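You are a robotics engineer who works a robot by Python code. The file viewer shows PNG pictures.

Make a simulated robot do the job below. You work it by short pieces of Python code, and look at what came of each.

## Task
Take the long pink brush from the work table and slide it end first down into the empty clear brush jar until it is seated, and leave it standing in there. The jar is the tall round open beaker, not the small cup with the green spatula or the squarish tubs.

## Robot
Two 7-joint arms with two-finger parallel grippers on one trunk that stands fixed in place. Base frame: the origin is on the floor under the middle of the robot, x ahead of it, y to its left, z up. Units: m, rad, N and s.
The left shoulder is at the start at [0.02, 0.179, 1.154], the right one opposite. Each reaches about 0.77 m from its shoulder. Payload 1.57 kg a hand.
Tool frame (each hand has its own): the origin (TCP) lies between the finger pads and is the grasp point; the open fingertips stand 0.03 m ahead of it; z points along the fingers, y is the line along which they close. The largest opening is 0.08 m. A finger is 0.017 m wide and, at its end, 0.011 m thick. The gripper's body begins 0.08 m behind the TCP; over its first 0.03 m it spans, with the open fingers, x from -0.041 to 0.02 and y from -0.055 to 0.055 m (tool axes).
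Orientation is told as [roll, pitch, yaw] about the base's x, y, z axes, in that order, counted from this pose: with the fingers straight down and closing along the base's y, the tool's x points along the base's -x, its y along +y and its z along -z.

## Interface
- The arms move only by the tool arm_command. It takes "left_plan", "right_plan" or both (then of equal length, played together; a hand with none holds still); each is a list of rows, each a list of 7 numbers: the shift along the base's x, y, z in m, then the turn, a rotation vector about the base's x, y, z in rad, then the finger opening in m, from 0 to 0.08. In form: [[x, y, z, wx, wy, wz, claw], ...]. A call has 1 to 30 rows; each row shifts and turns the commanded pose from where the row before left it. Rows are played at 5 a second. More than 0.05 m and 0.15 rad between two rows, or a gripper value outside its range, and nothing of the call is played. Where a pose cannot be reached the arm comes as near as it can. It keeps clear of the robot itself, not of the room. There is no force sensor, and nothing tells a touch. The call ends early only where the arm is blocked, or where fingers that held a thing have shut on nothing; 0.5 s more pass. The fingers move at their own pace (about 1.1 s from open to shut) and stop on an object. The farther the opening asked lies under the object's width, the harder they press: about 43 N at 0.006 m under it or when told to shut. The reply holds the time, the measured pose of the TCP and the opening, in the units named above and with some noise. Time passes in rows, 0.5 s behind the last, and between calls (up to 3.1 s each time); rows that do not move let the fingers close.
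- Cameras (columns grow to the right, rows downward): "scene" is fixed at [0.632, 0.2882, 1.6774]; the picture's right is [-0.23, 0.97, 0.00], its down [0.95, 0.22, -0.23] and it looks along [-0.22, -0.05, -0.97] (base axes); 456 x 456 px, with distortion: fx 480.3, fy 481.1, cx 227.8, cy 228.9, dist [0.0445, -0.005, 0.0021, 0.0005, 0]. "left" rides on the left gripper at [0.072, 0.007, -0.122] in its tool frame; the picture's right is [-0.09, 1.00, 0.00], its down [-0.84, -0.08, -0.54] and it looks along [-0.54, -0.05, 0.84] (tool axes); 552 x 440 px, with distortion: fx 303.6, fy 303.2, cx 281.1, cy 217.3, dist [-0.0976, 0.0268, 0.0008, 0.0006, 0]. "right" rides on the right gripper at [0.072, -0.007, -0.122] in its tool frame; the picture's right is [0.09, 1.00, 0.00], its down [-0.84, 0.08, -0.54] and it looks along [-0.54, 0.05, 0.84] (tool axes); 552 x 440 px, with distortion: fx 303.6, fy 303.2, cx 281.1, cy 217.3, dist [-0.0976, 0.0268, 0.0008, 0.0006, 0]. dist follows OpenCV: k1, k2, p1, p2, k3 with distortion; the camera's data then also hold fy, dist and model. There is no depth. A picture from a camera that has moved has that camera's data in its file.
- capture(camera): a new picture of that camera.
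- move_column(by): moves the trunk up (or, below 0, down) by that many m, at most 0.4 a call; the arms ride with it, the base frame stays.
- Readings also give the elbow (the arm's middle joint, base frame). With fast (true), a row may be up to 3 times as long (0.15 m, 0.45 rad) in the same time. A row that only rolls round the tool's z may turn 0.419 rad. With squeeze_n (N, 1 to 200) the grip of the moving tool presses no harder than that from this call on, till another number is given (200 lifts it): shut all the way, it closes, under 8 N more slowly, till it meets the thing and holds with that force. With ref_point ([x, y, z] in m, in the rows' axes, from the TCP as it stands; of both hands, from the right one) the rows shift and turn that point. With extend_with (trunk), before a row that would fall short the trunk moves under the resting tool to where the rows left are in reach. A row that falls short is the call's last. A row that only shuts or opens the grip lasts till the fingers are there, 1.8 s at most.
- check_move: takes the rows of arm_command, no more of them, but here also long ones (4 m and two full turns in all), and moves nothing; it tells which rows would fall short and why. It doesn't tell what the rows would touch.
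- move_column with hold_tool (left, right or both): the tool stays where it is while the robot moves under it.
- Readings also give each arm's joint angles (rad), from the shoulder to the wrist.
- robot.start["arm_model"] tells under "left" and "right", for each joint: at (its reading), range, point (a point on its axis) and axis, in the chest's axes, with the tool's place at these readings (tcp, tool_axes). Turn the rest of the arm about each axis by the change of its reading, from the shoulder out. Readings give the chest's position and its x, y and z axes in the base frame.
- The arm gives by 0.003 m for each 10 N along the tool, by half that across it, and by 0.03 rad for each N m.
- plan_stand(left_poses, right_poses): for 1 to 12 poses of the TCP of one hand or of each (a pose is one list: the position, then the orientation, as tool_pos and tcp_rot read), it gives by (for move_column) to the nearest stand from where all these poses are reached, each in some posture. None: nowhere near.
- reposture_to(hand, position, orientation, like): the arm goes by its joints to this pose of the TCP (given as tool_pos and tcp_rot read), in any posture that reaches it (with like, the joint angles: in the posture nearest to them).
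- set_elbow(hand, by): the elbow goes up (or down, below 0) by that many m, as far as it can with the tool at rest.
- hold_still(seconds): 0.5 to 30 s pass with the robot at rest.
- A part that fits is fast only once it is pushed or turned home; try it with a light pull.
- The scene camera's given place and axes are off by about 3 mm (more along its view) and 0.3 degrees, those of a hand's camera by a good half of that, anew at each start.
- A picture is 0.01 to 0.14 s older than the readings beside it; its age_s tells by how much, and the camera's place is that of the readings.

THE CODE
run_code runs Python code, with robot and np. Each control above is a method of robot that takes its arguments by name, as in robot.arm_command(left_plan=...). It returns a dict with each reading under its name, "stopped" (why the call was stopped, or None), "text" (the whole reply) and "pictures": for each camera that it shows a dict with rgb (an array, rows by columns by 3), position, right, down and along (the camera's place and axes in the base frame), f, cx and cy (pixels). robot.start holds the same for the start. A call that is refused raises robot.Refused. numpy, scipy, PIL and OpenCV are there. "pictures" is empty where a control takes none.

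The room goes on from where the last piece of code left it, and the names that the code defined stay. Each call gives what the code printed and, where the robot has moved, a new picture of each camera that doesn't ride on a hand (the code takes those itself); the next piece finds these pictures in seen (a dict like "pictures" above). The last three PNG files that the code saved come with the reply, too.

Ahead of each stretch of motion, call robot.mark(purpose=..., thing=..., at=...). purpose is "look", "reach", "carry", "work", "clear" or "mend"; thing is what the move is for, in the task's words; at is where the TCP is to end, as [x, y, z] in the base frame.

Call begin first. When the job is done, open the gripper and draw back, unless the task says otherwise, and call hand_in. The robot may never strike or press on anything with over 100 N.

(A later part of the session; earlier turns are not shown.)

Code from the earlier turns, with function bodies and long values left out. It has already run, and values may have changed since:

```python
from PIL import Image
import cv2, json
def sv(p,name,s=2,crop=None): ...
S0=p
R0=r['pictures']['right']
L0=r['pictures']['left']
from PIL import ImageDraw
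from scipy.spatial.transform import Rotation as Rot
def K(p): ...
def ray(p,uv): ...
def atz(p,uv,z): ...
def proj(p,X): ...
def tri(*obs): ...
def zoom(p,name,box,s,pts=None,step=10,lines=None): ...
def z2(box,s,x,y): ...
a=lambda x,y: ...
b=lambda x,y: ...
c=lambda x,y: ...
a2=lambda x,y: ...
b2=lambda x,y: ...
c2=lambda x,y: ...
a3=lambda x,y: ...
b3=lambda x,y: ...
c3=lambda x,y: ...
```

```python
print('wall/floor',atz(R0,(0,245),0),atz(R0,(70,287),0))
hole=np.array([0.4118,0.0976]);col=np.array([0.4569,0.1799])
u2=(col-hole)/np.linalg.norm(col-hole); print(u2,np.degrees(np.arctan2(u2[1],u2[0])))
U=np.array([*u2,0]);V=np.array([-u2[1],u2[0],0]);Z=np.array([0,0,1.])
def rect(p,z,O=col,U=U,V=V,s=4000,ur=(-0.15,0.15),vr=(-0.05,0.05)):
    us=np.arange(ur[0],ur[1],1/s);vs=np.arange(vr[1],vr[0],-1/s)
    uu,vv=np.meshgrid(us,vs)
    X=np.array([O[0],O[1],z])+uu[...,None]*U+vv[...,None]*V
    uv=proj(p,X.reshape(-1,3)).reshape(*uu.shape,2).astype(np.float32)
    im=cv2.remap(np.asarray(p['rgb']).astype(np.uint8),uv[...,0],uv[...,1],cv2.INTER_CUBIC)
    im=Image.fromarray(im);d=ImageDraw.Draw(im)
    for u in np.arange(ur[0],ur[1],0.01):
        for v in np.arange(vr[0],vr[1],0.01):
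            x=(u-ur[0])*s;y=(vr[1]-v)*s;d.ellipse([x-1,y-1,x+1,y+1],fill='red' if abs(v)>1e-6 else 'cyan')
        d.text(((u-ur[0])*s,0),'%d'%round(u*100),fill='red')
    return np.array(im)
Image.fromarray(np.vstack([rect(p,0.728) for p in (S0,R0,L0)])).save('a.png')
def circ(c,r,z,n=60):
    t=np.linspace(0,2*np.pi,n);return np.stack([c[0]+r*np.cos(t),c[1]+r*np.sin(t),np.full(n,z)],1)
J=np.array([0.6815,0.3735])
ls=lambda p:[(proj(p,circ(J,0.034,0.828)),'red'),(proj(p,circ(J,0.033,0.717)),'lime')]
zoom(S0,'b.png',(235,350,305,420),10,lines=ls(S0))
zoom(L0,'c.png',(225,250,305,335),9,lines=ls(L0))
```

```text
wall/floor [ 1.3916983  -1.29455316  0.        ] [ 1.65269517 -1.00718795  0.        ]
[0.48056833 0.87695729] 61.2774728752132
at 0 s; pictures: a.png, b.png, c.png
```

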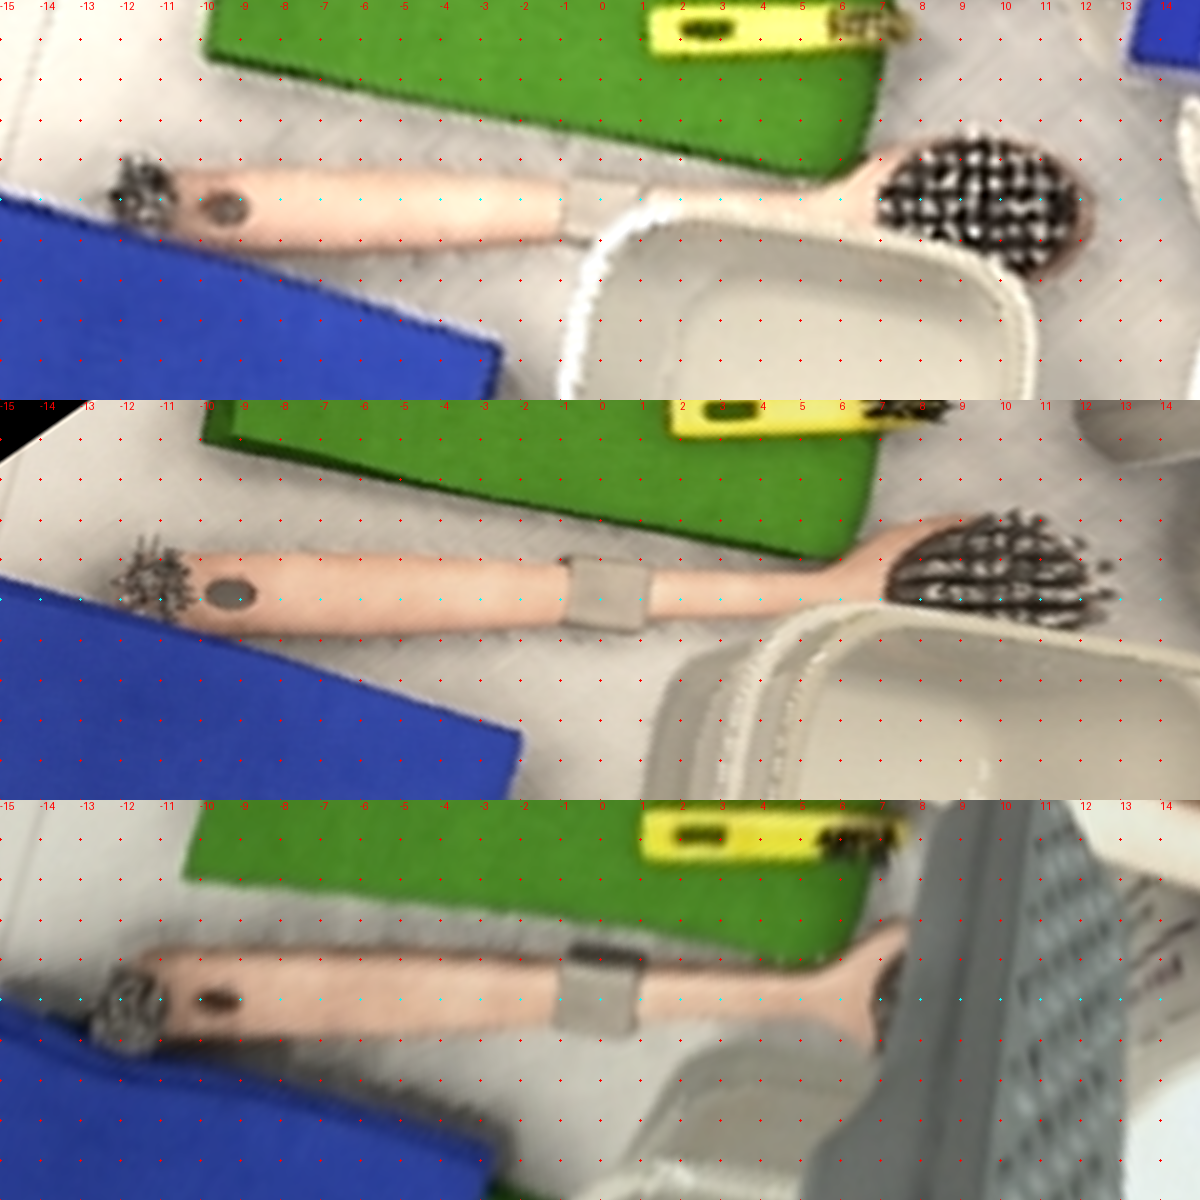

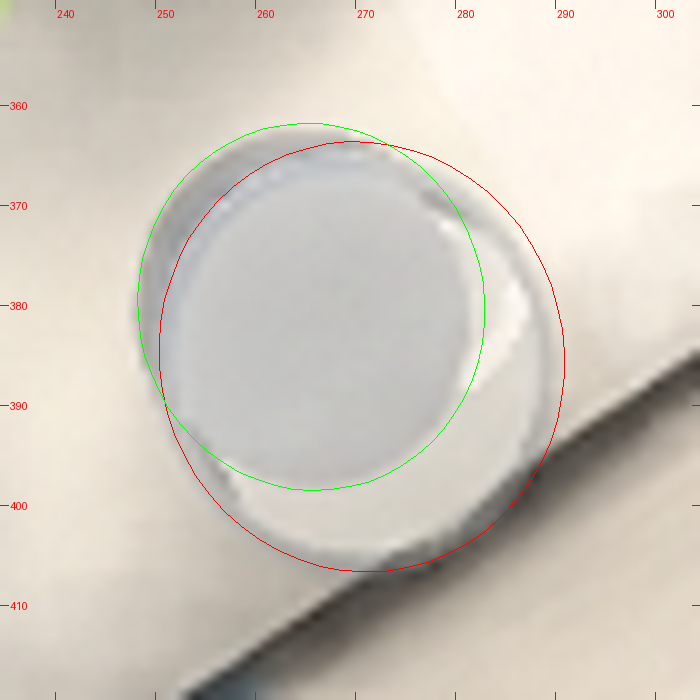

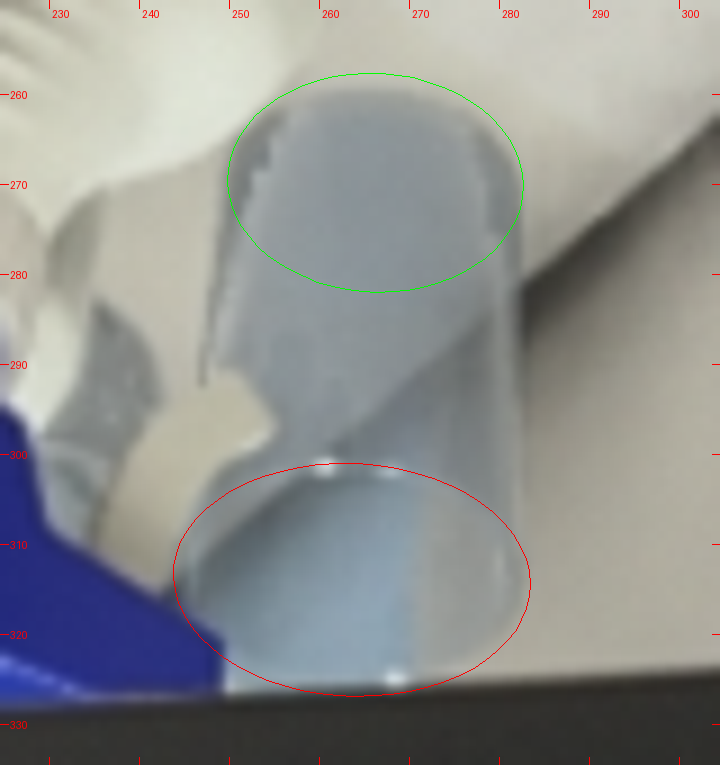

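```python
Image.fromarray(np.vstack([rect(p,0.789,vr=(-0.07,0.03)) for p in (S0,R0,L0)])).save('a.png')
from scipy.optimize import least_squares
AM=robot.start['arm_model']
def fk(q,side='left',cz=1.1531):
    m=AM[side];R=np.eye(3);t=np.zeros(3);P=[]
    for i in range(7):
        p=R@np.array(m['point'][i])+t;ax=R@np.array(m['axis'][i]);ax/=np.linalg.norm(ax);P.append(p+[0,0,cz])
        Ri=Rot.from_rotvec(ax*(q[i]-m['at'][i])).as_matrix()
        R=Ri@R;t=Ri@(t-p)+p
    return R@np.array(m['tcp'])+t+[0,0,cz],R@np.array(m['tool_axes']).T,np.array(P)
def ik(p,R,q0,side='left',cz=1.1531,w=0.003):
    rg=np.array(AM[side]['range']);q0=np.clip(q0,rg[:,0]+.031,rg[:,1]-.031)
    def f(q):
        a,B,_=fk(q,side,cz);return np.r_[a-p,0.2*Rot.from_matrix(B@R.T).as_rotvec(),w*(q-q0)]
    s=least_squares(f,q0,bounds=(rg[:,0]+.03,rg[:,1]-.03));return s.x,np.linalg.norm(s.fun[:6])
R00=np.diag([-1.,1,-1])
def rpy2R(r): return Rot.from_euler('xyz',r).as_matrix()@R00
def R2rpy(R): return Rot.from_matrix(R@R00.T).as_euler('xyz')
def Rty(tilt,yaw): return rpy2R([0,-np.radians(tilt),np.radians(yaw)])
print(Rty(35,61.3).round(3))
q0=np.array(robot.start['left_joint angles'])
for tilt in (30,35,40,45):
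    R=Rty(tilt,61.3);tip=np.array([*col,0.727])-0.042*U;p=tip-0.03*R[:,2]
    q,e=ik(p,R,q0);print('pick',tilt,p.round(3),q.round(2),round(e,4),fk(q)[2][[3,5]].round(3).tolist(),'cam',(p+R@[0.072,0.007,-0.122]).round(3))
    # brush head tip in the tool frame
    ht=R.T@(np.array([*col,0.728])+0.122*U-p)
    for yaw in (15,30,45,55):
        R2=Rty(tilt-90,yaw)
        R2=Rot.from_euler('z',yaw-61.3,degrees=True).as_matrix()@Rot.from_rotvec(V*np.pi/2).as_matrix()@R
        print('   tool z',R2[:,2].round(2))
        break
```

```text
[[-0.393 -0.877  0.275]
 [-0.719  0.48   0.503]
 [-0.574  0.    -0.819]]
pick 30 [0.43  0.13  0.753] [-1.12  2.54  0.51  2.07  1.09 -0.76  2.62] 0.1315 [[0.253, 0.334, 1.238], [0.334, 0.176, 1.034]] cam [0.364 0.025 0.823]
   tool z [-0.84 -0.22 -0.5 ]
pick 35 [0.428 0.128 0.752] [-1.12  2.54  0.51  2.09  1.04 -0.8   2.66] 0.1411 [[0.254, 0.334, 1.238], [0.329, 0.172, 1.035]] cam [0.36  0.018 0.81 ]
   tool z [-0.79 -0.21 -0.57]
pick 40 [0.427 0.126 0.75 ] [-1.12  2.54  0.51  2.11  0.99 -0.85  2.69] 0.1513 [[0.254, 0.334, 1.238], [0.323, 0.169, 1.035]] cam [0.357 0.012 0.797]
   tool z [-0.74 -0.2  -0.64]
pick 45 [0.427 0.124 0.748] [-1.12  2.54  0.52  2.14  0.95 -0.9   2.71] 0.162 [[0.254, 0.334, 1.238], [0.318, 0.167, 1.035]] cam [0.355 0.007 0.784]
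   tool z [-0.68 -0.18 -0.71]
at 0 s; pictures: a.png
```

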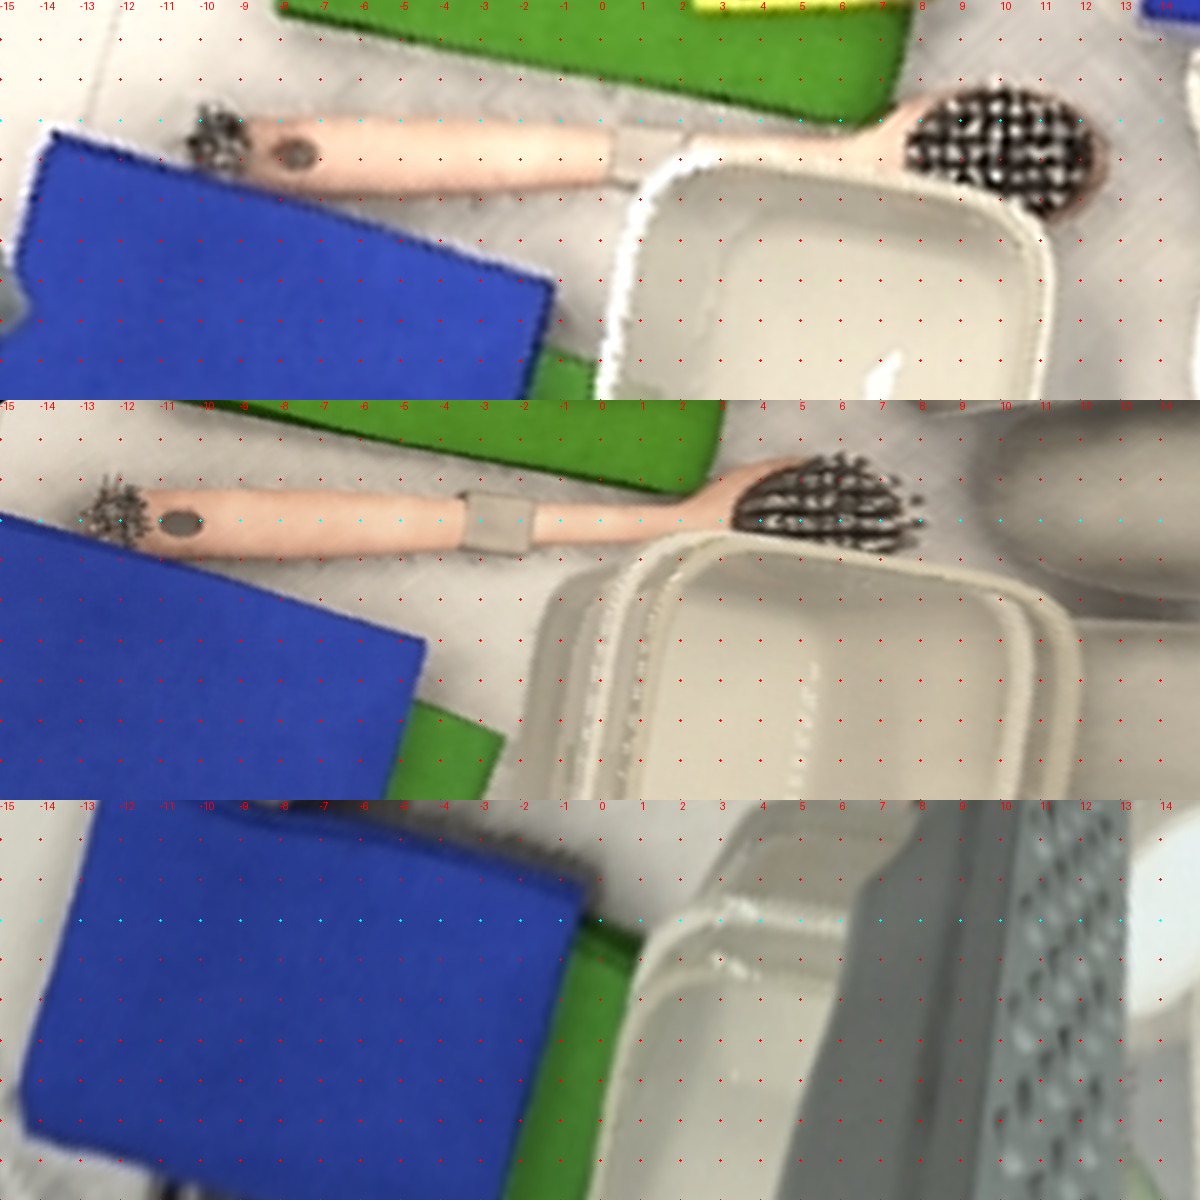

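```python
rng=np.random.default_rng(0)
RG=np.array(AM['left']['range'])
def allik(p,R,cz=1.1531,n=30):
    out=[]
    for i in range(n):
        q,e=ik(p,R,rng.uniform(RG[:,0],RG[:,1]),cz=cz,w=0.0003)
        if e<0.001: out.append(q)
    return out
Rz=lambda d:Rot.from_euler('z',d,degrees=True).as_matrix()
tilt=35
R=Rty(tilt,61.3);tip=np.array([*col,0.727])-0.042*U;p=tip-0.03*R[:,2]
for q in sorted(allik(p,R),key=lambda q:(q[5]>0,q[2])): print('pick',q.round(2),fk(q)[2][[3,5]].round(3).tolist())
ht=R.T@(np.array([*col,0.728])+0.122*U-p);print(ht)
for yaw in (30,45,55):
    R2=Rz(yaw-61.3+180)@Rot.from_rotvec(V*np.pi/2).as_matrix()@R
    p2=np.array([*J,0.725])-R2@ht
    print('yaw',yaw,p2.round(3),R2[:,2].round(2),R2rpy(R2).round(3),'wrist',(p2-0.21*R2[:,2]).round(3),np.linalg.norm(p2-0.21*R2[:,2]-[.02,.179,1.153]))
    for q in sorted(allik(p2,R2,n=14),key=lambda q:(q[5]>0,q[2])): print('   ',q.round(2),fk(q)[2][[3]].round(3).tolist())
    print(robot.plan_stand(left_poses=[[*p,*R2rpy(R)],[*p2,*R2rpy(R2)],[*(p2+[0,0,.13]),*R2rpy(R2)]])['text'])
```

```text
pick [ 1.61  0.03 -2.53  1.51  1.31 -1.15  2.72] [[0.312, 0.173, 1.14], [0.371, 0.022, 0.924]]
pick [ 0.55  0.21 -0.91  1.51 -0.05 -1.88  1.81] [[0.185, 0.219, 0.915], [0.371, 0.022, 0.924]]
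pick [ 0.29 -0.12 -0.41  1.51 -0.6  -1.74  1.37] [[0.128, 0.134, 0.885], [0.371, 0.022, 0.924]]
pick [ 0.22 -0.36 -0.14  1.51 -0.89 -1.55  1.17] [[0.107, 0.073, 0.895], [0.371, 0.022, 0.924]]
pick [ 0.22 -0.37 -0.13  1.51 -0.9  -1.54  1.16] [[0.106, 0.07, 0.895], [0.371, 0.022, 0.924]]
pick [ 1.34  0.27 -2.08  1.51 -2.18  1.49 -0.58] [[0.297, 0.234, 1.075], [0.371, 0.022, 0.924]]
pick [ 1.27  0.31 -1.97  1.51 -2.26  1.56 -0.64] [[0.289, 0.243, 1.057], [0.371, 0.022, 0.924]]
pick [ 0.85  0.35 -1.37  1.51 -2.74  1.82 -0.98] [[0.237, 0.252, 0.971], [0.371, 0.022, 0.924]]
pick [ 0.82  0.34 -1.33  1.51 -2.78  1.83 -1.01] [[0.232, 0.251, 0.965], [0.371, 0.022, 0.924]]
pick [ 0.41  0.08 -0.67  1.51  2.83  1.84 -1.54] [[0.157, 0.184, 0.894], [0.371, 0.022, 0.924]]
pick [ 0.22 -0.37 -0.13  1.51  2.24  1.54 -1.98] [[0.106, 0.071, 0.895], [0.371, 0.022, 0.924]]
pick [ 0.22 -0.37 -0.13  1.51  2.24  1.54 -1.98] [[0.106, 0.07, 0.896], [0.371, 0.022, 0.924]]
[-1.34914501e-01 -6.44802881e-05  1.23247376e-01]
yaw 30 [0.661 0.362 0.906] [ 0.71  0.41 -0.57] [ 1.000e-03  9.600e-01 -2.618e+00] wrist [0.512 0.276 1.027] 0.5171476682030895
    [ 1.21  0.66 -1.34  1.01  0.43 -0.91 -1.9 ] [[0.253, 0.337, 1.072]]
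    [ 1.07 -0.23  1.03  1.01 -0.81 -0.68  2.97] [[0.281, 0.136, 1.028]]
    [ 1.07 -0.23  1.03  1.01 -0.81 -0.68  2.97] [[0.281, 0.136, 1.028]]
    [ 1.54  0.63 -2.04  1.01 -2.44  0.76  1.57] [[0.269, 0.331, 1.132]]
    [ 1.4   0.67 -1.74  1.01 -2.56  0.83  1.43] [[0.261, 0.338, 1.106]]
    [0.83 0.16 0.09 1.01 2.83 0.95 0.42] [[0.25, 0.23, 0.979]]
    [0.83 0.16 0.09 1.01 2.83 0.95 0.42] [[0.25, 0.23, 0.979]]
    [ 0.94 -0.12  0.67  1.01  2.51  0.8   0.04] [[0.268, 0.163, 0.999]]
    [ 1.65 -0.17  2.32  1.01  2.14  0.13 -1.16] [[0.311, 0.15, 1.156]]
    [ 1.65 -0.17  2.32  1.01  2.14  0.13 -1.16] [[0.311, 0.15, 1.156]]
by: 0.0
yaw 45 [0.665 0.357 0.906] [ 0.58  0.58 -0.57] [ 1.000e-03  9.600e-01 -2.356e+00] wrist [0.543 0.235 1.027] 0.541076331181978
    [ 1.43  0.46 -1.83  0.76  0.68 -0.99 -1.57] [[0.289, 0.283, 1.106]]
    [ 1.    0.27 -0.42  0.76 -0.28 -1.09 -2.12] [[0.273, 0.244, 1.021]]
    [ 1.45 -0.24  1.91  0.76 -2.44 -0.37 -2.34] [[0.306, 0.136, 1.11]]
    [ 1.58  0.38 -2.33  0.76 -2.12  0.86  1.72] [[0.299, 0.267, 1.137]]
    [ 1.33  0.47 -1.57  0.76 -2.64  1.05  1.48] [[0.285, 0.286, 1.089]]
    [ 1.    0.25 -0.39  0.76  2.83  1.09  1.01] [[0.273, 0.242, 1.02]]
    [ 1.04 -0.11  0.62  0.76  2.04  0.83  0.64] [[0.283, 0.164, 1.025]]
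by: None
yaw 55 [0.668 0.354 0.906] [ 0.47  0.67 -0.57] [ 1.000e-03  9.600e-01 -2.181e+00] wrist [0.569 0.213 1.027] 0.5645939896165103
by: None
at 0 s; pictures: scene
```

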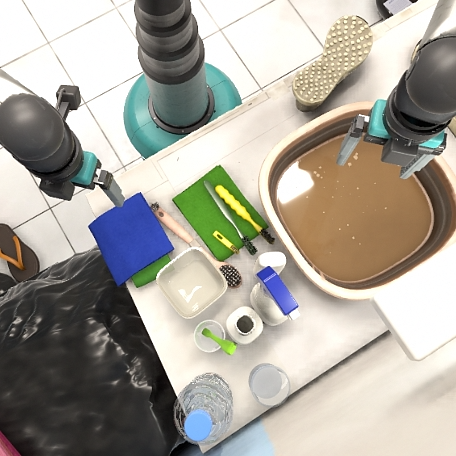

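```python
def gam(p,g):
    q=dict(p);q['rgb']=(255*(np.asarray(p['rgb'])/255.)**g).astype(np.uint8);return q
zoom(gam(S0,0.5),'a.png',(0,150,180,400),4,step=20)
zoom(gam(R0,0.55),'b.png',(0,0,240,300),3.6,step=20)
for z in (0,0.2,0.4,0.6,0.8):
    A=atz(R0,(170,67),z);B=atz(R0,(10,250),z);C=atz(R0,(115,127),z);print(z,A.round(2),B.round(2),proj(S0,[A,C,B]).round().tolist())
```

```text
0 [ 0.53 -0.34  0.  ] [ 1.42 -1.25  0.  ] [[59.0, 272.0], [-27.0, 322.0], [-326.0, 493.0]]
0.2 [ 0.5  -0.27  0.2 ] [ 1.23 -1.02  0.2 ] [[60.0, 260.0], [-19.0, 305.0], [-292.0, 459.0]]
0.4 [ 0.48 -0.21  0.4 ] [ 1.05 -0.79  0.4 ] [[61.0, 244.0], [-9.0, 283.0], [-248.0, 417.0]]
0.6 [ 0.45 -0.14  0.6 ] [ 0.86 -0.56  0.6 ] [[63.0, 222.0], [4.0, 255.0], [-192.0, 363.0]]
0.8 [ 0.43 -0.08  0.8 ] [ 0.68 -0.33  0.8 ] [[65.0, 191.0], [22.0, 214.0], [-117.0, 290.0]]
at 0 s; pictures: a.png, b.png
```

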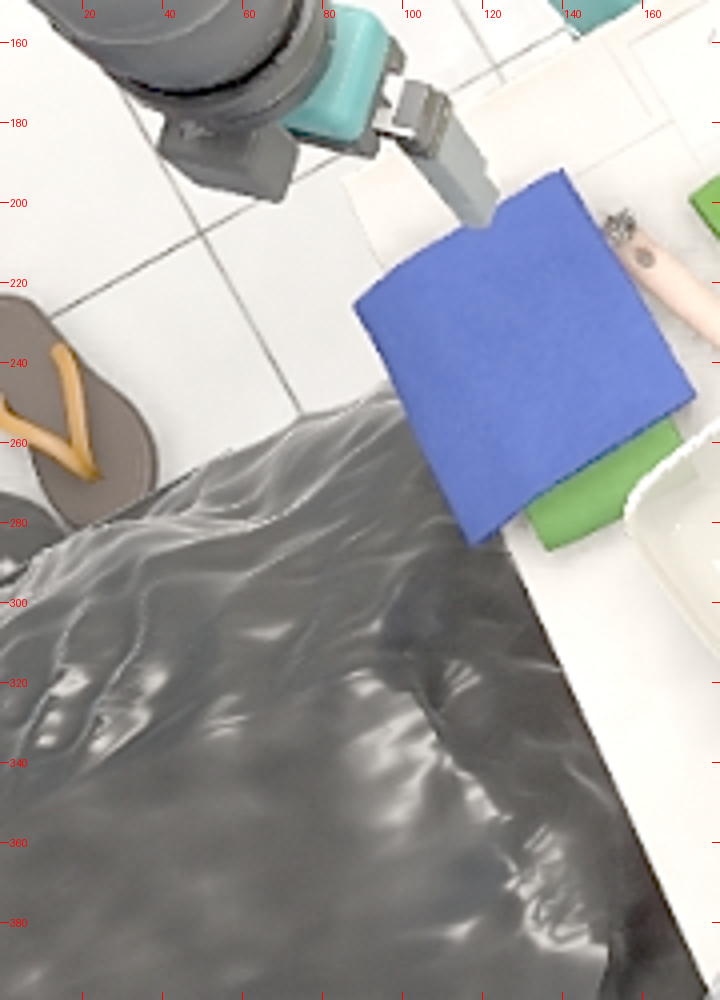

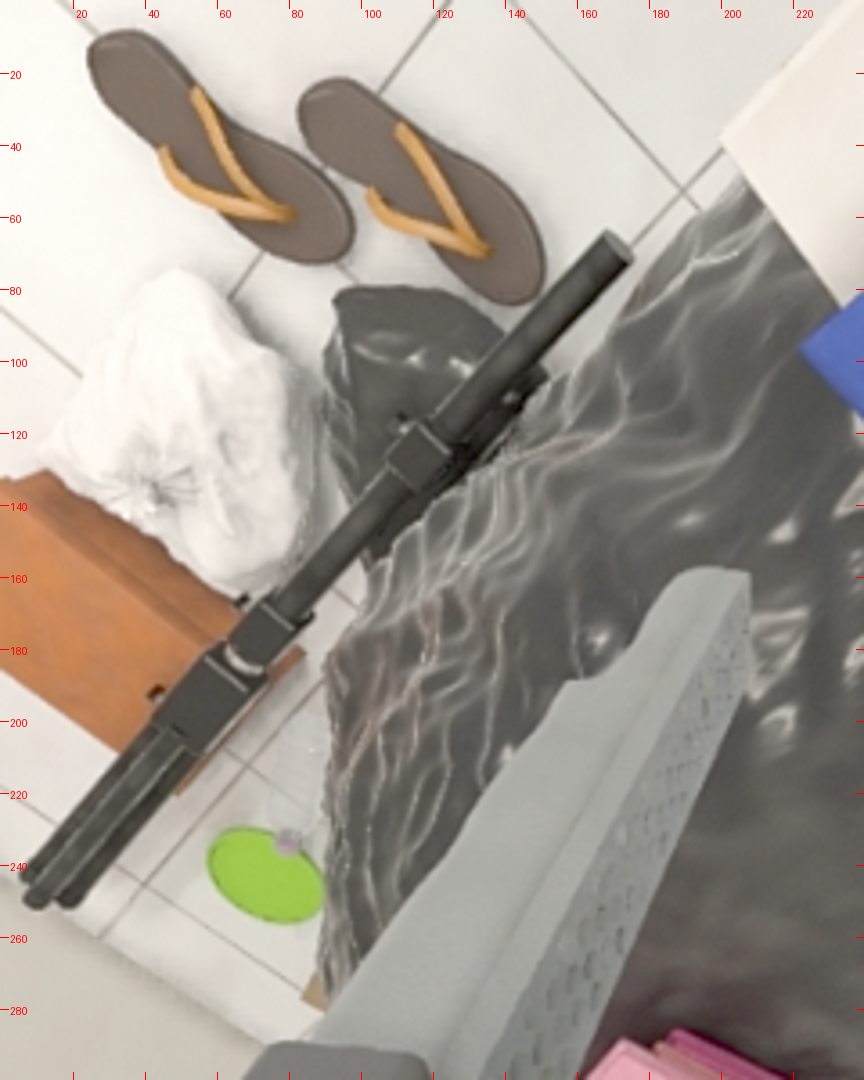

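```python
ls=[]
for uv,cn in (((170,67),'red'),((115,127),'lime'),((58,193),'cyan'),((10,249),'yellow')):
    ls.append((proj(L0,[atz(R0,uv,z) for z in np.linspace(0,1.0,21)]),cn))
zoom(gam(L0,0.55),'a.png',(0,90,130,340),4.5,step=20,lines=ls,pts=np.vstack([l[0][::2] for l in ls]))
for l in ls: print(l[1],l[0][::2].round().tolist())
```

```text
red [[94.0, 129.0], [86.0, 133.0], [78.0, 137.0], [67.0, 142.0], [55.0, 149.0], [39.0, 157.0], [18.0, 167.0], [-9.0, 181.0], [-48.0, 200.0], [-112.0, 230.0], [-267.0, 287.0]]
lime [[67.0, 184.0], [61.0, 187.0], [54.0, 190.0], [45.0, 194.0], [34.0, 198.0], [21.0, 204.0], [3.0, 211.0], [-21.0, 222.0], [-56.0, 236.0], [-115.0, 259.0], [-262.0, 307.0]]
cyan [[40.0, 243.0], [35.0, 245.0], [29.0, 247.0], [22.0, 249.0], [13.0, 252.0], [2.0, 256.0], [-13.0, 260.0], [-34.0, 267.0], [-65.0, 277.0], [-119.0, 294.0], [-256.0, 332.0]]
yellow [[17.0, 293.0], [13.0, 294.0], [8.0, 295.0], [2.0, 297.0], [-6.0, 299.0], [-15.0, 301.0], [-28.0, 304.0], [-46.0, 308.0], [-74.0, 314.0], [-124.0, 326.0], [-253.0, 357.0]]
at 0 s; pictures: a.png
```

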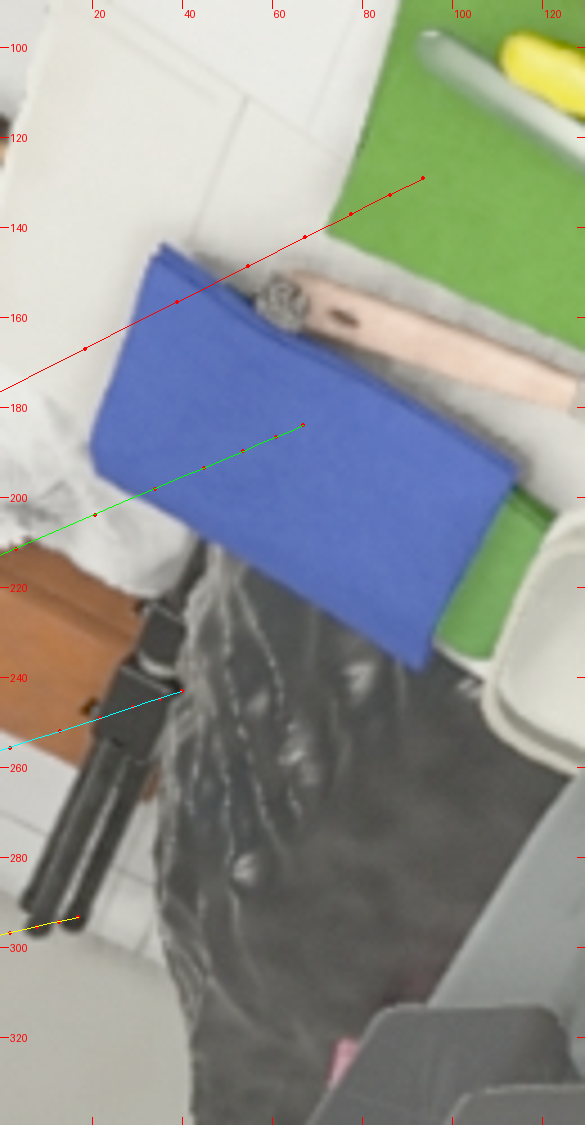

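```python
def boxl(lo,hi):
    c=np.array([[x,y,z] for z in (lo[2],hi[2]) for x,y in ((lo[0],lo[1]),(hi[0],lo[1]),(hi[0],hi[1]),(lo[0],hi[1]))])
    return c[[0,1,2,3,0,4,5,1,5,6,2,6,7,3,7,4]]
def gl(p,R,P):
    L=[(boxl((-.02,-.055,-.11),(.02,.055,-.08)),'red'),(boxl((-.041,-.02,-.135),(0,.02,-.09)),'yellow'),(boxl((-.025,-.04,-.14),(.025,.04,-.10)),'blue'),(circ((0,0),.035,-.15),'lime'),(circ((0,0),.04,-.21),'lime'),(boxl((.06,-.015,-.14),(.09,.015,-.11)),'cyan')]
    return [(proj(P,p+l@R.T),c) for l,c in L]
zoom(gam(S0,0.6),'a.png',(320,0,456,200),5,lines=gl(np.array(robot.start['left_tool_pos']),R00,S0))
zoom(gam(S0,0.6),'b.png',(0,70,140,220),6,lines=gl(np.array(robot.start['right_tool_pos']),R00,S0))
W=(0.736,0.274)
zoom(S0,'c.png',(160,360,250,456),8,lines=[(proj(S0,circ(W,.044,.73)),'red'),(proj(S0,circ(W,.044,.94)),'lime'),(proj(S0,circ(W,.017,1.04)),'blue')])
```

```text
at 0 s; pictures: a.png, b.png, c.png
```

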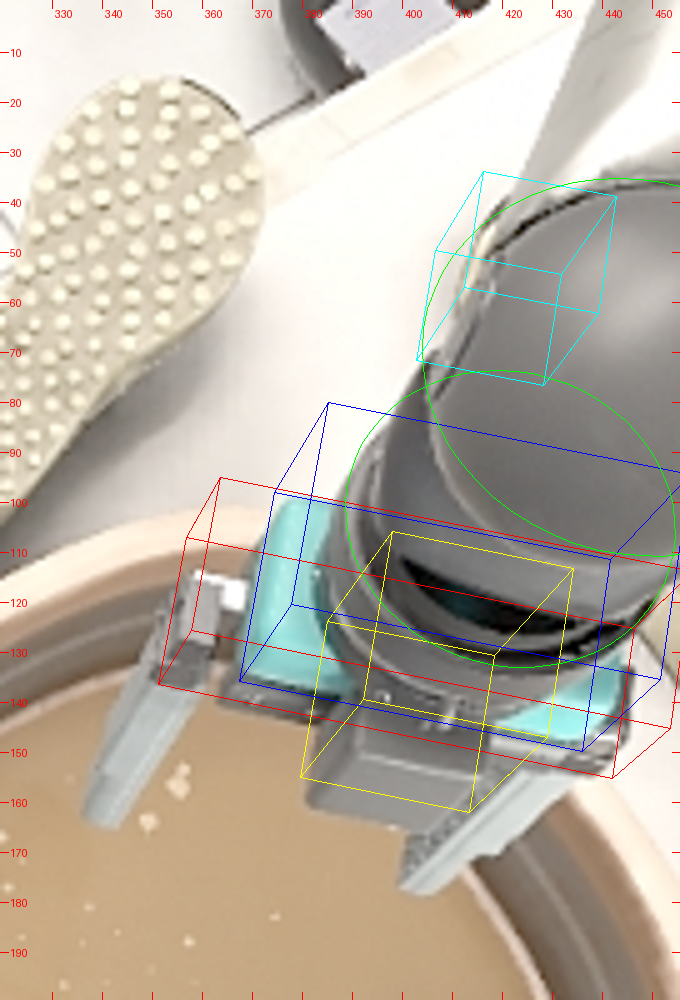

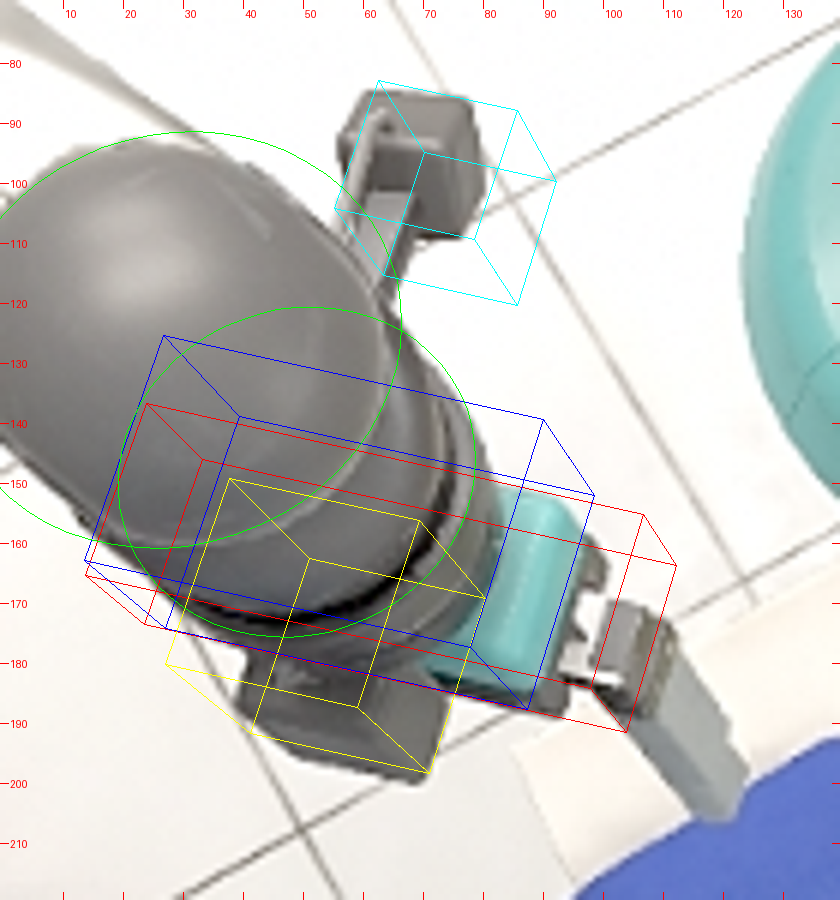

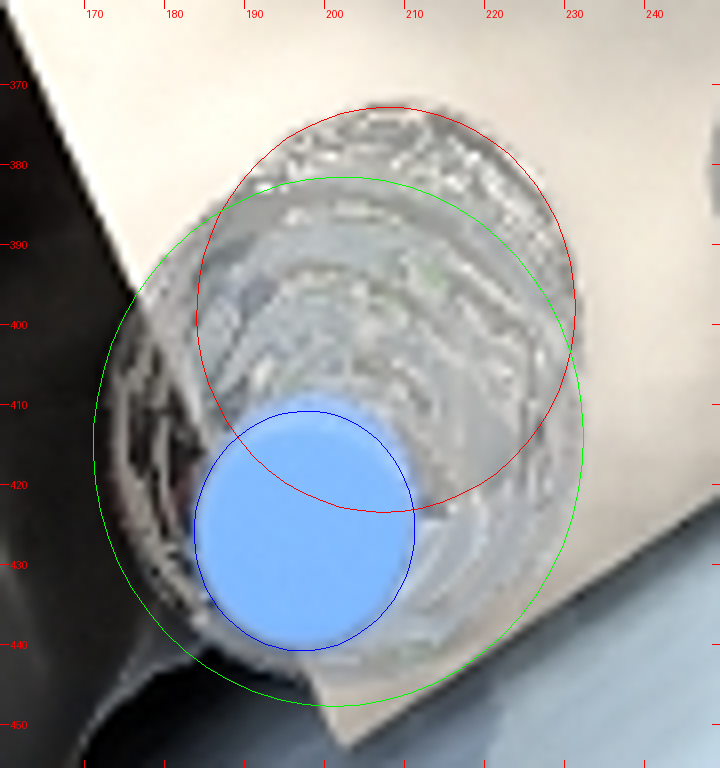

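```python
ZT=0.719
def sd_cyl(P,c,r,z0,z1):
    d=np.stack([np.hypot(P[:,0]-c[0],P[:,1]-c[1])-r,np.abs(P[:,2]-(z0+z1)/2)-(z1-z0)/2],1)
    return np.linalg.norm(np.maximum(d,0),axis=1)+np.minimum(d.max(1),0)
def sd_box(P,c,h,yaw,z0,z1,rr=0):
    Q=(P-[c[0],c[1],0])@Rz(yaw);d2=np.abs(Q[:,:2])-(np.array(h)-rr)
    dxy=np.linalg.norm(np.maximum(d2,0),axis=1)+np.minimum(d2.max(1),0)-rr
    d=np.stack([dxy,np.abs(P[:,2]-(z0+z1)/2)-(z1-z0)/2],1)
    return np.linalg.norm(np.maximum(d,0),axis=1)+np.minimum(d.max(1),0)
J=np.array([0.682,0.373])
def sd_jar(P):
    d=np.stack([np.abs(np.hypot(P[:,0]-J[0],P[:,1]-J[1])-0.0315)-0.001,P[:,2]-0.828],1)
    return np.linalg.norm(np.maximum(d,0),axis=1)+np.minimum(d.max(1),0)
OB={'spray':lambda P:np.minimum(sd_box(P,(0.547,0.349),(0.048,0.013),47,0.9,0.962),sd_box(P,(0.548,0.346),(0.045,0.028),47,ZT,0.9,0.02)),
'white':lambda P:np.minimum(sd_cyl(P,(0.596,0.3095),0.017,ZT,0.891),sd_cyl(P,(0.596,0.3095),0.032,ZT,0.865)),
'remover':lambda P:sd_box(P,(0.478,0.332),(0.03,0.018),100,ZT,0.86,0.012),
'spatula':lambda P:np.minimum(sd_cyl(P,(0.637,0.296),0.014,ZT,0.85),sd_cyl(P,(0.62,0.255),0.03,ZT,0.82)),
'water':lambda P:np.minimum.reduce([sd_cyl(P,W,0.045,ZT,0.95),sd_cyl(P,W,0.035,ZT,0.99),sd_cyl(P,W,0.02,ZT,1.05)]),
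'tub':lambda P:sd_box(P,(0.531,0.197),(0.053,0.053),50,ZT,0.792,0.02),
'basin':lambda P:sd_box(P,(0.33,0.46),(0.175,0.175),45,ZT,0.85,0.1),
'shelf':lambda P:sd_box(P,(0.565-0.14,0.50+0.14),(0.06,0.2),45,0.97,1.06),
'wall':lambda P:(1.122-P[:,0]-P[:,1])/2**.5,
'table':lambda P:sd_box(P,(0.618-0.5,0.109+0.5),(0.28,0.707),45,0.6,ZT),
'jar':sd_jar}
def bpts(lo,hi,s=0.008):
    g=np.stack(np.meshgrid(*[np.linspace(l,h,max(2,int((h-l)/s)+1)) for l,h in zip(lo,hi)]),-1).reshape(-1,3)
    return g[(np.isclose(g,lo)|np.isclose(g,hi)).any(1)]
def gpts(op):
    L=[bpts((-.02,-.043,-.135),(.02,.043,-.085)),bpts((-.043,-.019,-.135),(0,.019,-.088)),bpts((.055,-.01,-.147),(.092,.022,-.11))]
    for sg in (1,-1):
        L+= [bpts((-.0085,op/2,-.03),(.0085,op/2+.011,.03))*[1,sg,1],bpts((-.012,op/2,-.085),(.012,op/2+.015,-.03))*[1,sg,1]]
    L+=[circ((0,0),.04,z,16) for z in np.arange(-.135,-.25,-.015)]
    return np.vstack(L)
# brush frame: x toward the head from the collar, z to the bristle side
t_=np.linspace(0,2*np.pi,20)
BP=np.vstack([bpts((-.122,-.01,-.005),(-.01,.01,.005)),bpts((-.122,-.008,.005),(-.106,.008,.014)),bpts((-.01,-.009,-.005),(.01,.009,.005)),bpts((.01,-.005,-.004),(.065,.005,.004))]+
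  [np.stack([.094+.028*np.cos(t_),.019*np.sin(t_),0*t_+z],1) for z in (-.004,.004)]+[np.stack([.094+.025*np.cos(t_),.018*np.sin(t_),0*t_+.016],1)])
def clear(P,skip=()):
    return {k:round(float(f(P).min()),3) for k,f in OB.items() if k not in skip}
def low(d,n=3): return sorted(d.items(),key=lambda x:x[1])[:n]
RB0=np.stack([U,V,Z],1);PB0=np.array([*col,0.7245])
G=gpts(0.035)
def grasp(tilt,ut=-0.037):
    R=Rty(tilt,61.3);tip=np.array([*col,ZT+0.001+0.0085*np.sin(np.radians(tilt))])+ut*U;p=tip-0.03*R[:,2]
    return p,R
def bpose(yaw,side,fwd,h=0):
    # head down, bristles to the robot; side>0: top leans to the hand's right; fwd>0: top leans away
    Rb=Rz(yaw)@Rot.from_euler('xy',[side,fwd],degrees=True).as_matrix()@np.array([[0,0,-1],[0,-1,0],[-1,0,0.]])
    mid=np.array([*J,0.785]);ax=Rb[:,0]
    tip=mid+ax*(0.785-0.724)/-ax[2]-ax*h
    return tip-0.122*ax-0.002*Rb[:,2],Rb
def tool_of(pb,Rb,pg,Rg): 
    D=Rb@RB0.T;return pb+D@(pg-PB0),D@Rg
res=[]
for tilt in (30,35,40,45):
    pg,Rg=grasp(tilt);print(tilt,low(clear(pg+gpts(.026)@Rg.T)),'cam low',(pg+bpts((.055,-.01,-.147),(.092,.022,-.11))@Rg.T)[:,2].min().round(3))
    for yaw in (30,35,40,45,50):
        for side in (0,10,20):
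            for fwd in (-10,0,10):
                pb,Rb=bpose(yaw,side,fwd);p,R=tool_of(pb,Rb,pg,Rg)
                w=p-0.21*R[:,2];rd=np.hypot(w[0]-.02,w[1]-.179)
                res.append((tilt,yaw,side,fwd,round(rd,3),round(w[2],3),low(clear(p+G@R.T)),low(clear(pb+BP@Rb.T,('table',)),2)))
for r_ in sorted([r_ for r_ in res if r_[4]<0.535],key=lambda r:-r[6][0][1])[:30]: print(r_)
print(max(np.linalg.norm(fk([0,0,0,a_,0,0,0])[2][5]-fk([0,0,0,a_,0,0,0])[2][1]) for a_ in np.linspace(0.035,1,50)))
```

```text
30 [('table', 0.001), ('tub', 0.032), ('basin', 0.11)] cam low 0.799
35 [('table', 0.001), ('tub', 0.032), ('basin', 0.11)] cam low 0.787
40 [('table', 0.001), ('tub', 0.033), ('basin', 0.11)] cam low 0.774
45 [('table', 0.001), ('tub', 0.033), ('basin', 0.11)] cam low 0.76
(35, 45, 0, 0, np.float64(0.527), np.float64(1.021), [('spray', 0.021), ('white', 0.024), ('water', 0.031)], [('jar', 0.008), ('wall', 0.04)])
(45, 50, 0, -10, np.float64(0.526), np.float64(1.018), [('white', 0.021), ('spray', 0.025), ('water', 0.03)], [('jar', 0.008), ('wall', 0.03)])
(40, 30, 10, 0, np.float64(0.529), np.float64(1.033), [('water', 0.02), ('spray', 0.022), ('white', 0.031)], [('jar', 0.003), ('water', 0.028)])
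(45, 35, 10, -10, np.float64(0.516), np.float64(1.013), [('water', 0.02), ('white', 0.022), ('spray', 0.028)], [('jar', 0.002), ('water', 0.028)])
(45, 45, 0, -10, np.float64(0.513), np.float64(1.018), [('spray', 0.02), ('white', 0.021), ('water', 0.035)], [('jar', 0.008), ('wall', 0.031)])
(40, 40, 10, -10, np.float64(0.519), np.float64(0.996), [('white', 0.018), ('water', 0.018), ('spray', 0.033)], [('jar', 0.002), ('water', 0.026)])
(35, 35, 10, 0, np.float64(0.528), np.float64(1.016), [('water', 0.017), ('white', 0.023), ('spray', 0.028)], [('jar', 0.003), ('water', 0.028)])
(45, 40, 10, -10, np.float64(0.53), np.float64(1.013), [('water', 0.017), ('white', 0.023), ('spray', 0.036)], [('jar', 0.002), ('water', 0.026)])
(35, 30, 10, 0, np.float64(0.517), np.float64(1.016), [('spray', 0.016), ('water', 0.02), ('white', 0.021)], [('jar', 0.003), ('water', 0.028)])
(40, 35, 10, -10, np.float64(0.505), np.float64(0.996), [('white', 0.016), ('water', 0.02), ('spray', 0.025)], [('jar', 0.002), ('water', 0.028)])
(40, 45, 0, -10, np.float64(0.505), np.float64(1.001), [('white', 0.016), ('spray', 0.017), ('water', 0.035)], [('jar', 0.008), ('wall', 0.031)])
(40, 50, 0, -10, np.float64(0.519), np.float64(1.001), [('white', 0.015), ('spray', 0.024), ('water', 0.03)], [('jar', 0.008), ('wall', 0.03)])
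(30, 40, 10, 0, np.float64(0.53), np.float64(0.999), [('white', 0.014), ('water', 0.014), ('spray', 0.034)], [('jar', 0.003), ('water', 0.028)])
(30, 45, 0, 0, np.float64(0.519), np.float64(1.003), [('white', 0.014), ('spray', 0.021), ('water', 0.032)], [('jar', 0.008), ('wall', 0.04)])
(30, 50, 0, 0, np.float64(0.531), np.float64(1.003), [('white', 0.014), ('spray', 0.027), ('water', 0.028)], [('jar', 0.008), ('wall', 0.04)])
(45, 30, 10, -10, np.float64(0.504), np.float64(1.013), [('spray', 0.014), ('white', 0.022), ('water', 0.022)], [('jar', 0.002), ('wall', 0.027)])
(30, 35, 10, 0, np.float64(0.517), np.float64(0.999), [('white', 0.013), ('water', 0.019), ('spray', 0.024)], [('jar', 0.003), ('water', 0.028)])
(35, 40, 10, -10, np.float64(0.511), np.float64(0.978), [('white', 0.012), ('water', 0.018), ('spray', 0.025)], [('jar', 0.002), ('water', 0.026)])
(35, 45, 10, -10, np.float64(0.527), np.float64(0.978), [('white', 0.012), ('water', 0.015), ('spray', 0.034)], [('jar', 0.002), ('water', 0.023)])
(30, 30, 10, 0, np.float64(0.506), np.float64(0.999), [('white', 0.011), ('spray', 0.012), ('water', 0.02)], [('jar', 0.003), ('water', 0.028)])
(35, 35, 10, -10, np.float64(0.496), np.float64(0.978), [('white', 0.011), ('spray', 0.018), ('water', 0.02)], [('jar', 0.002), ('water', 0.028)])
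(40, 40, 0, 0, np.float64(0.527), np.float64(1.037), [('spray', 0.011), ('water', 0.034), ('white', 0.035)], [('jar', 0.008), ('wall', 0.04)])
(35, 45, 0, -10, np.float64(0.498), np.float64(0.982), [('white', 0.01), ('spray', 0.012), ('water', 0.035)], [('jar', 0.008), ('wall', 0.031)])
(35, 50, 0, -10, np.float64(0.513), np.float64(0.982), [('white', 0.01), ('spray', 0.019), ('water', 0.031)], [('jar', 0.008), ('wall', 0.03)])
(40, 30, 10, -10, np.float64(0.493), np.float64(0.996), [('spray', 0.01), ('white', 0.016), ('water', 0.022)], [('jar', 0.002), ('wall', 0.027)])
(35, 40, 0, 0, np.float64(0.517), np.float64(1.021), [('spray', 0.009), ('white', 0.024), ('water', 0.035)], [('jar', 0.008), ('wall', 0.04)])
(30, 40, 0, 0, np.float64(0.508), np.float64(1.003), [('spray', 0.008), ('white', 0.014), ('water', 0.036)], [('jar', 0.008), ('wall', 0.04)])
(35, 30, 10, -10, np.float64(0.483), np.float64(0.978), [('spray', 0.008), ('white', 0.011), ('water', 0.022)], [('jar', 0.002), ('wall', 0.027)])
(30, 45, 10, -10, np.float64(0.519), np.float64(0.959), [('white', 0.007), ('water', 0.015), ('spray', 0.029)], [('jar', 0.002), ('water', 0.023)])
(35, 30, 20, -10, np.float64(0.503), np.float64(0.965), [('water', 0.007), ('white', 0.008), ('spray', 0.026)], [('jar', -0.001), ('water', 0.001)])
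0.5628376134712476
at 0 s; pictures: none, as the robot has not moved
```

```python
pg,Rg=grasp(35)
ps=lambda p,R:[float(x) for x in (*p,*R2rpy(R))]
for yaw,side in ((30,10),(35,8),(38,5),(40,5),(45,0)):
    o=[]
    for h in (0,0.06,0.13):
        p,R=tool_of(*bpose(yaw,side,0,h),pg,Rg);o.append(robot.plan_stand(left_poses=[ps(p,R)])['text'])
    print(yaw,side,o)
print(robot.plan_stand(left_poses=[ps(pg,Rg)])['text'])
def rows_of(poses,ops):
    out=[]
    for i in range(1,len(poses)):
        (p0,A),(p1,B)=poses[i-1],poses[i]
        out.append([float(x) for x in (*(p1-p0),*Rot.from_matrix(B@A.T).as_rotvec(),ops[i] if np.ndim(ops) else ops)])
    return out
pL=np.array(robot.start['left_tool_pos']);RL=rpy2R(robot.start['left_tcp_rot'])
pre=(pg+[0,0,0.06]-0.02*U,Rg)
Lr=rows_of([(pL,RL),(np.array([0.37,0.28,1.0]),Rty(12,25)),(np.array([0.40,0.14,0.92]),Rty(28,50)),pre,(pg,Rg)],0.03)
Rr=[[-0.04,-0.18,0,0,0,0,0.08],[-0.04,-0.1,0,0,0,0,0.08],[0]*6+[.08],[0]*6+[.08]]
r=robot.check_move(left_plan=Lr,right_plan=Rr);print(r)
```

```text
30 10 ['by: -0.1', 'by: -0.1', 'by: 0.0']
35 8 ['by: -0.1', 'by: -0.1', 'by: 0.0']
38 5 ['by: -0.1', 'by: 0.0', 'by: 0.0']
40 5 ['by: -0.1', 'by: -0.1', 'by: None']
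45 0 ['by: -0.1', 'by: 0.0', 'by: 0.0']
by: 0.0
{'stopped': None, 'text': 'left hand would fall short: row 2, 3, 4 (row 2: joint 1, 2 at its end (1 is at the shoulder); short by 0.022 m and 0.07 rad; another posture of the arm reaches the last pose; with extend_with the robot looks for a place from which the rows are in reach)', 'left hand would fall short': 'row 2, 3, 4 (row 2: joint 1, 2 at its end (1 is at the shoulder); short by 0.022 m and 0.07 rad; another posture of the arm reaches the last pose; with extend_with the robot looks for a place from which the rows are in reach)', 'pictures': {}}
at 0 s; pictures: scene
```

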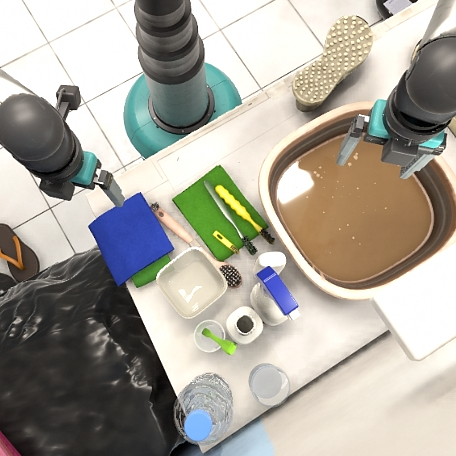

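```python
def armpts(P):
    return np.vstack([np.linspace(P[1],P[3],8),np.linspace(P[3],P[5],8)])
pA=pg+[0,0,0.15]-0.02*U
for seed in ([1.27,0.31,-1.97,1.51,0.88,-1.56,2.5],[1.0,0.5,-1.6,1.7,0.5,-1.7,2.2],[0.85,0.35,-1.37,1.51,0.40,-1.82,2.16]):
    qA,e=ik(pA,Rg,np.array(seed));print('qA',qA.round(2),e,fk(qA)[2][3].round(3))
    for s in np.linspace(0,1,9):
        p,R,P=fk(q0+s*(qA-q0));print('  ',p.round(3),R[:,2].round(2),'elb',P[3].round(2),'wr',P[5].round(2),low(clear(p+gpts(.08)@R.T),2),low(clear(armpts(P)),1))
```

```text
qA [ 1.53  0.39 -1.81  1.8   1.12 -1.83  2.5 ] 2.4184128941114002e-05 [0.3   0.264 1.136]
   [0.339 0.435 1.048] [ 0.  0. -1.] elb [0.07 0.45 1.25] wr [0.34 0.43 1.26] [('shelf', 0.1), ('basin', 0.168)] [('shelf', 0.246)]
   [0.307 0.452 0.988] [-0.05 -0.08 -1.  ] elb [0.05 0.47 1.2 ] wr [0.32 0.47 1.2 ] [('shelf', 0.102), ('basin', 0.105)] [('shelf', 0.193)]
   [0.296 0.429 0.925] [-0.12 -0.16 -0.98] elb [0.05 0.47 1.14] wr [0.32 0.46 1.13] [('basin', 0.04), ('shelf', 0.109)] [('shelf', 0.155)]
   [0.304 0.376 0.874] [-0.19 -0.21 -0.96] elb [0.08 0.46 1.09] wr [0.34 0.42 1.08] [('basin', -0.008), ('remover', 0.108)] [('shelf', 0.154)]
   [0.323 0.308 0.843] [-0.25 -0.18 -0.95] elb [0.12 0.44 1.06] wr [0.37 0.35 1.04] [('basin', -0.035), ('remover', 0.085)] [('spray', 0.155)]
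   [0.346 0.239 0.834] [-0.25 -0.07 -0.96] elb [0.17 0.4  1.04] wr [0.4  0.25 1.04] [('basin', -0.019), ('table', 0.077)] [('spray', 0.147)]
   [0.368 0.181 0.842] [-0.17  0.11 -0.98] elb [0.23 0.36 1.06] wr [0.4  0.16 1.05] [('basin', 0.034), ('tub', 0.063)] [('basin', 0.201)]
   [0.392 0.139 0.864] [ 0.01  0.31 -0.95] elb [0.27 0.31 1.09] wr [0.39 0.07 1.06] [('tub', 0.068), ('basin', 0.074)] [('basin', 0.231)]
   [0.421 0.115 0.899] [ 0.28  0.5  -0.82] elb [0.3  0.26 1.14] wr [0.36 0.01 1.07] [('tub', 0.099), ('basin', 0.106)] [('spray', 0.273)]
qA [ 1.37  0.41 -1.6   1.8   0.96 -1.98  2.41] 6.080514526102081e-05 [0.293 0.269 1.095]
   [0.339 0.435 1.048] [ 0.  0. -1.] elb [0.07 0.45 1.25] wr [0.34 0.43 1.26] [('shelf', 0.1), ('basin', 0.168)] [('shelf', 0.246)]
   [0.306 0.456 0.99 ] [-0.07 -0.06 -1.  ] elb [0.05 0.47 1.2 ] wr [0.32 0.47 1.2 ] [('shelf', 0.101), ('basin', 0.108)] [('shelf', 0.195)]
   [0.291 0.44  0.928] [-0.14 -0.12 -0.98] elb [0.05 0.47 1.14] wr [0.32 0.46 1.13] [('basin', 0.046), ('shelf', 0.107)] [('shelf', 0.157)]
   [0.295 0.396 0.876] [-0.21 -0.14 -0.97] elb [0.07 0.46 1.09] wr [0.34 0.43 1.08] [('basin', -0.008), ('shelf', 0.112)] [('shelf', 0.153)]
   [0.312 0.336 0.842] [-0.27 -0.11 -0.96] elb [0.11 0.44 1.05] wr [0.37 0.36 1.04] [('basin', -0.045), ('table', 0.086)] [('spray', 0.163)]
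   [0.338 0.271 0.83 ] [-0.27 -0.   -0.96] elb [0.16 0.41 1.03] wr [0.39 0.27 1.03] [('basin', -0.042), ('table', 0.07)] [('spray', 0.141)]
   [0.366 0.21  0.837] [-0.18  0.16 -0.97] elb [0.21 0.37 1.04] wr [0.4  0.18 1.04] [('basin', 0.004), ('tub', 0.059)] [('basin', 0.186)]
   [0.394 0.158 0.861] [ 0.01  0.35 -0.94] elb [0.26 0.32 1.06] wr [0.39 0.09 1.06] [('tub', 0.054), ('basin', 0.055)] [('basin', 0.207)]
   [0.421 0.115 0.899] [ 0.28  0.5  -0.82] elb [0.29 0.27 1.1 ] wr [0.36 0.01 1.07] [('tub', 0.099), ('basin', 0.106)] [('basin', 0.243)]
qA [ 1.37  0.41 -1.6   1.8   0.96 -1.98  2.41] 8.711116333420362e-05 [0.293 0.269 1.095]
   [0.339 0.435 1.048] [ 0.  0. -1.] elb [0.07 0.45 1.25] wr [0.34 0.43 1.26] [('shelf', 0.1), ('basin', 0.168)] [('shelf', 0.246)]
   [0.306 0.456 0.99 ] [-0.07 -0.06 -1.  ] elb [0.05 0.47 1.2 ] wr [0.32 0.47 1.2 ] [('shelf', 0.101), ('basin', 0.108)] [('shelf', 0.195)]
   [0.291 0.44  0.928] [-0.14 -0.12 -0.98] elb [0.05 0.47 1.14] wr [0.32 0.46 1.13] [('basin', 0.046), ('shelf', 0.107)] [('shelf', 0.157)]
   [0.295 0.396 0.876] [-0.21 -0.14 -0.97] elb [0.07 0.46 1.09] wr [0.34 0.43 1.08] [('basin', -0.008), ('shelf', 0.112)] [('shelf', 0.153)]
   [0.312 0.336 0.842] [-0.27 -0.11 -0.96] elb [0.11 0.44 1.05] wr [0.37 0.36 1.04] [('basin', -0.045), ('table', 0.086)] [('spray', 0.163)]
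   [0.338 0.271 0.83 ] [-0.27 -0.   -0.96] elb [0.16 0.41 1.03] wr [0.39 0.27 1.03] [('basin', -0.042), ('table', 0.07)] [('spray', 0.141)]
   [0.366 0.21  0.837] [-0.18  0.16 -0.97] elb [0.21 0.37 1.04] wr [0.4  0.18 1.04] [('basin', 0.004), ('tub', 0.059)] [('basin', 0.186)]
   [0.394 0.158 0.861] [ 0.01  0.35 -0.94] elb [0.26 0.32 1.06] wr [0.39 0.09 1.06] [('tub', 0.054), ('basin', 0.055)] [('basin', 0.207)]
   [0.421 0.115 0.899] [ 0.28  0.5  -0.82] elb [0.29 0.27 1.1 ] wr [0.36 0.01 1.07] [('tub', 0.099), ('basin', 0.106)] [('basin', 0.243)]
at 0 s; pictures: none, as the robot has not moved
```

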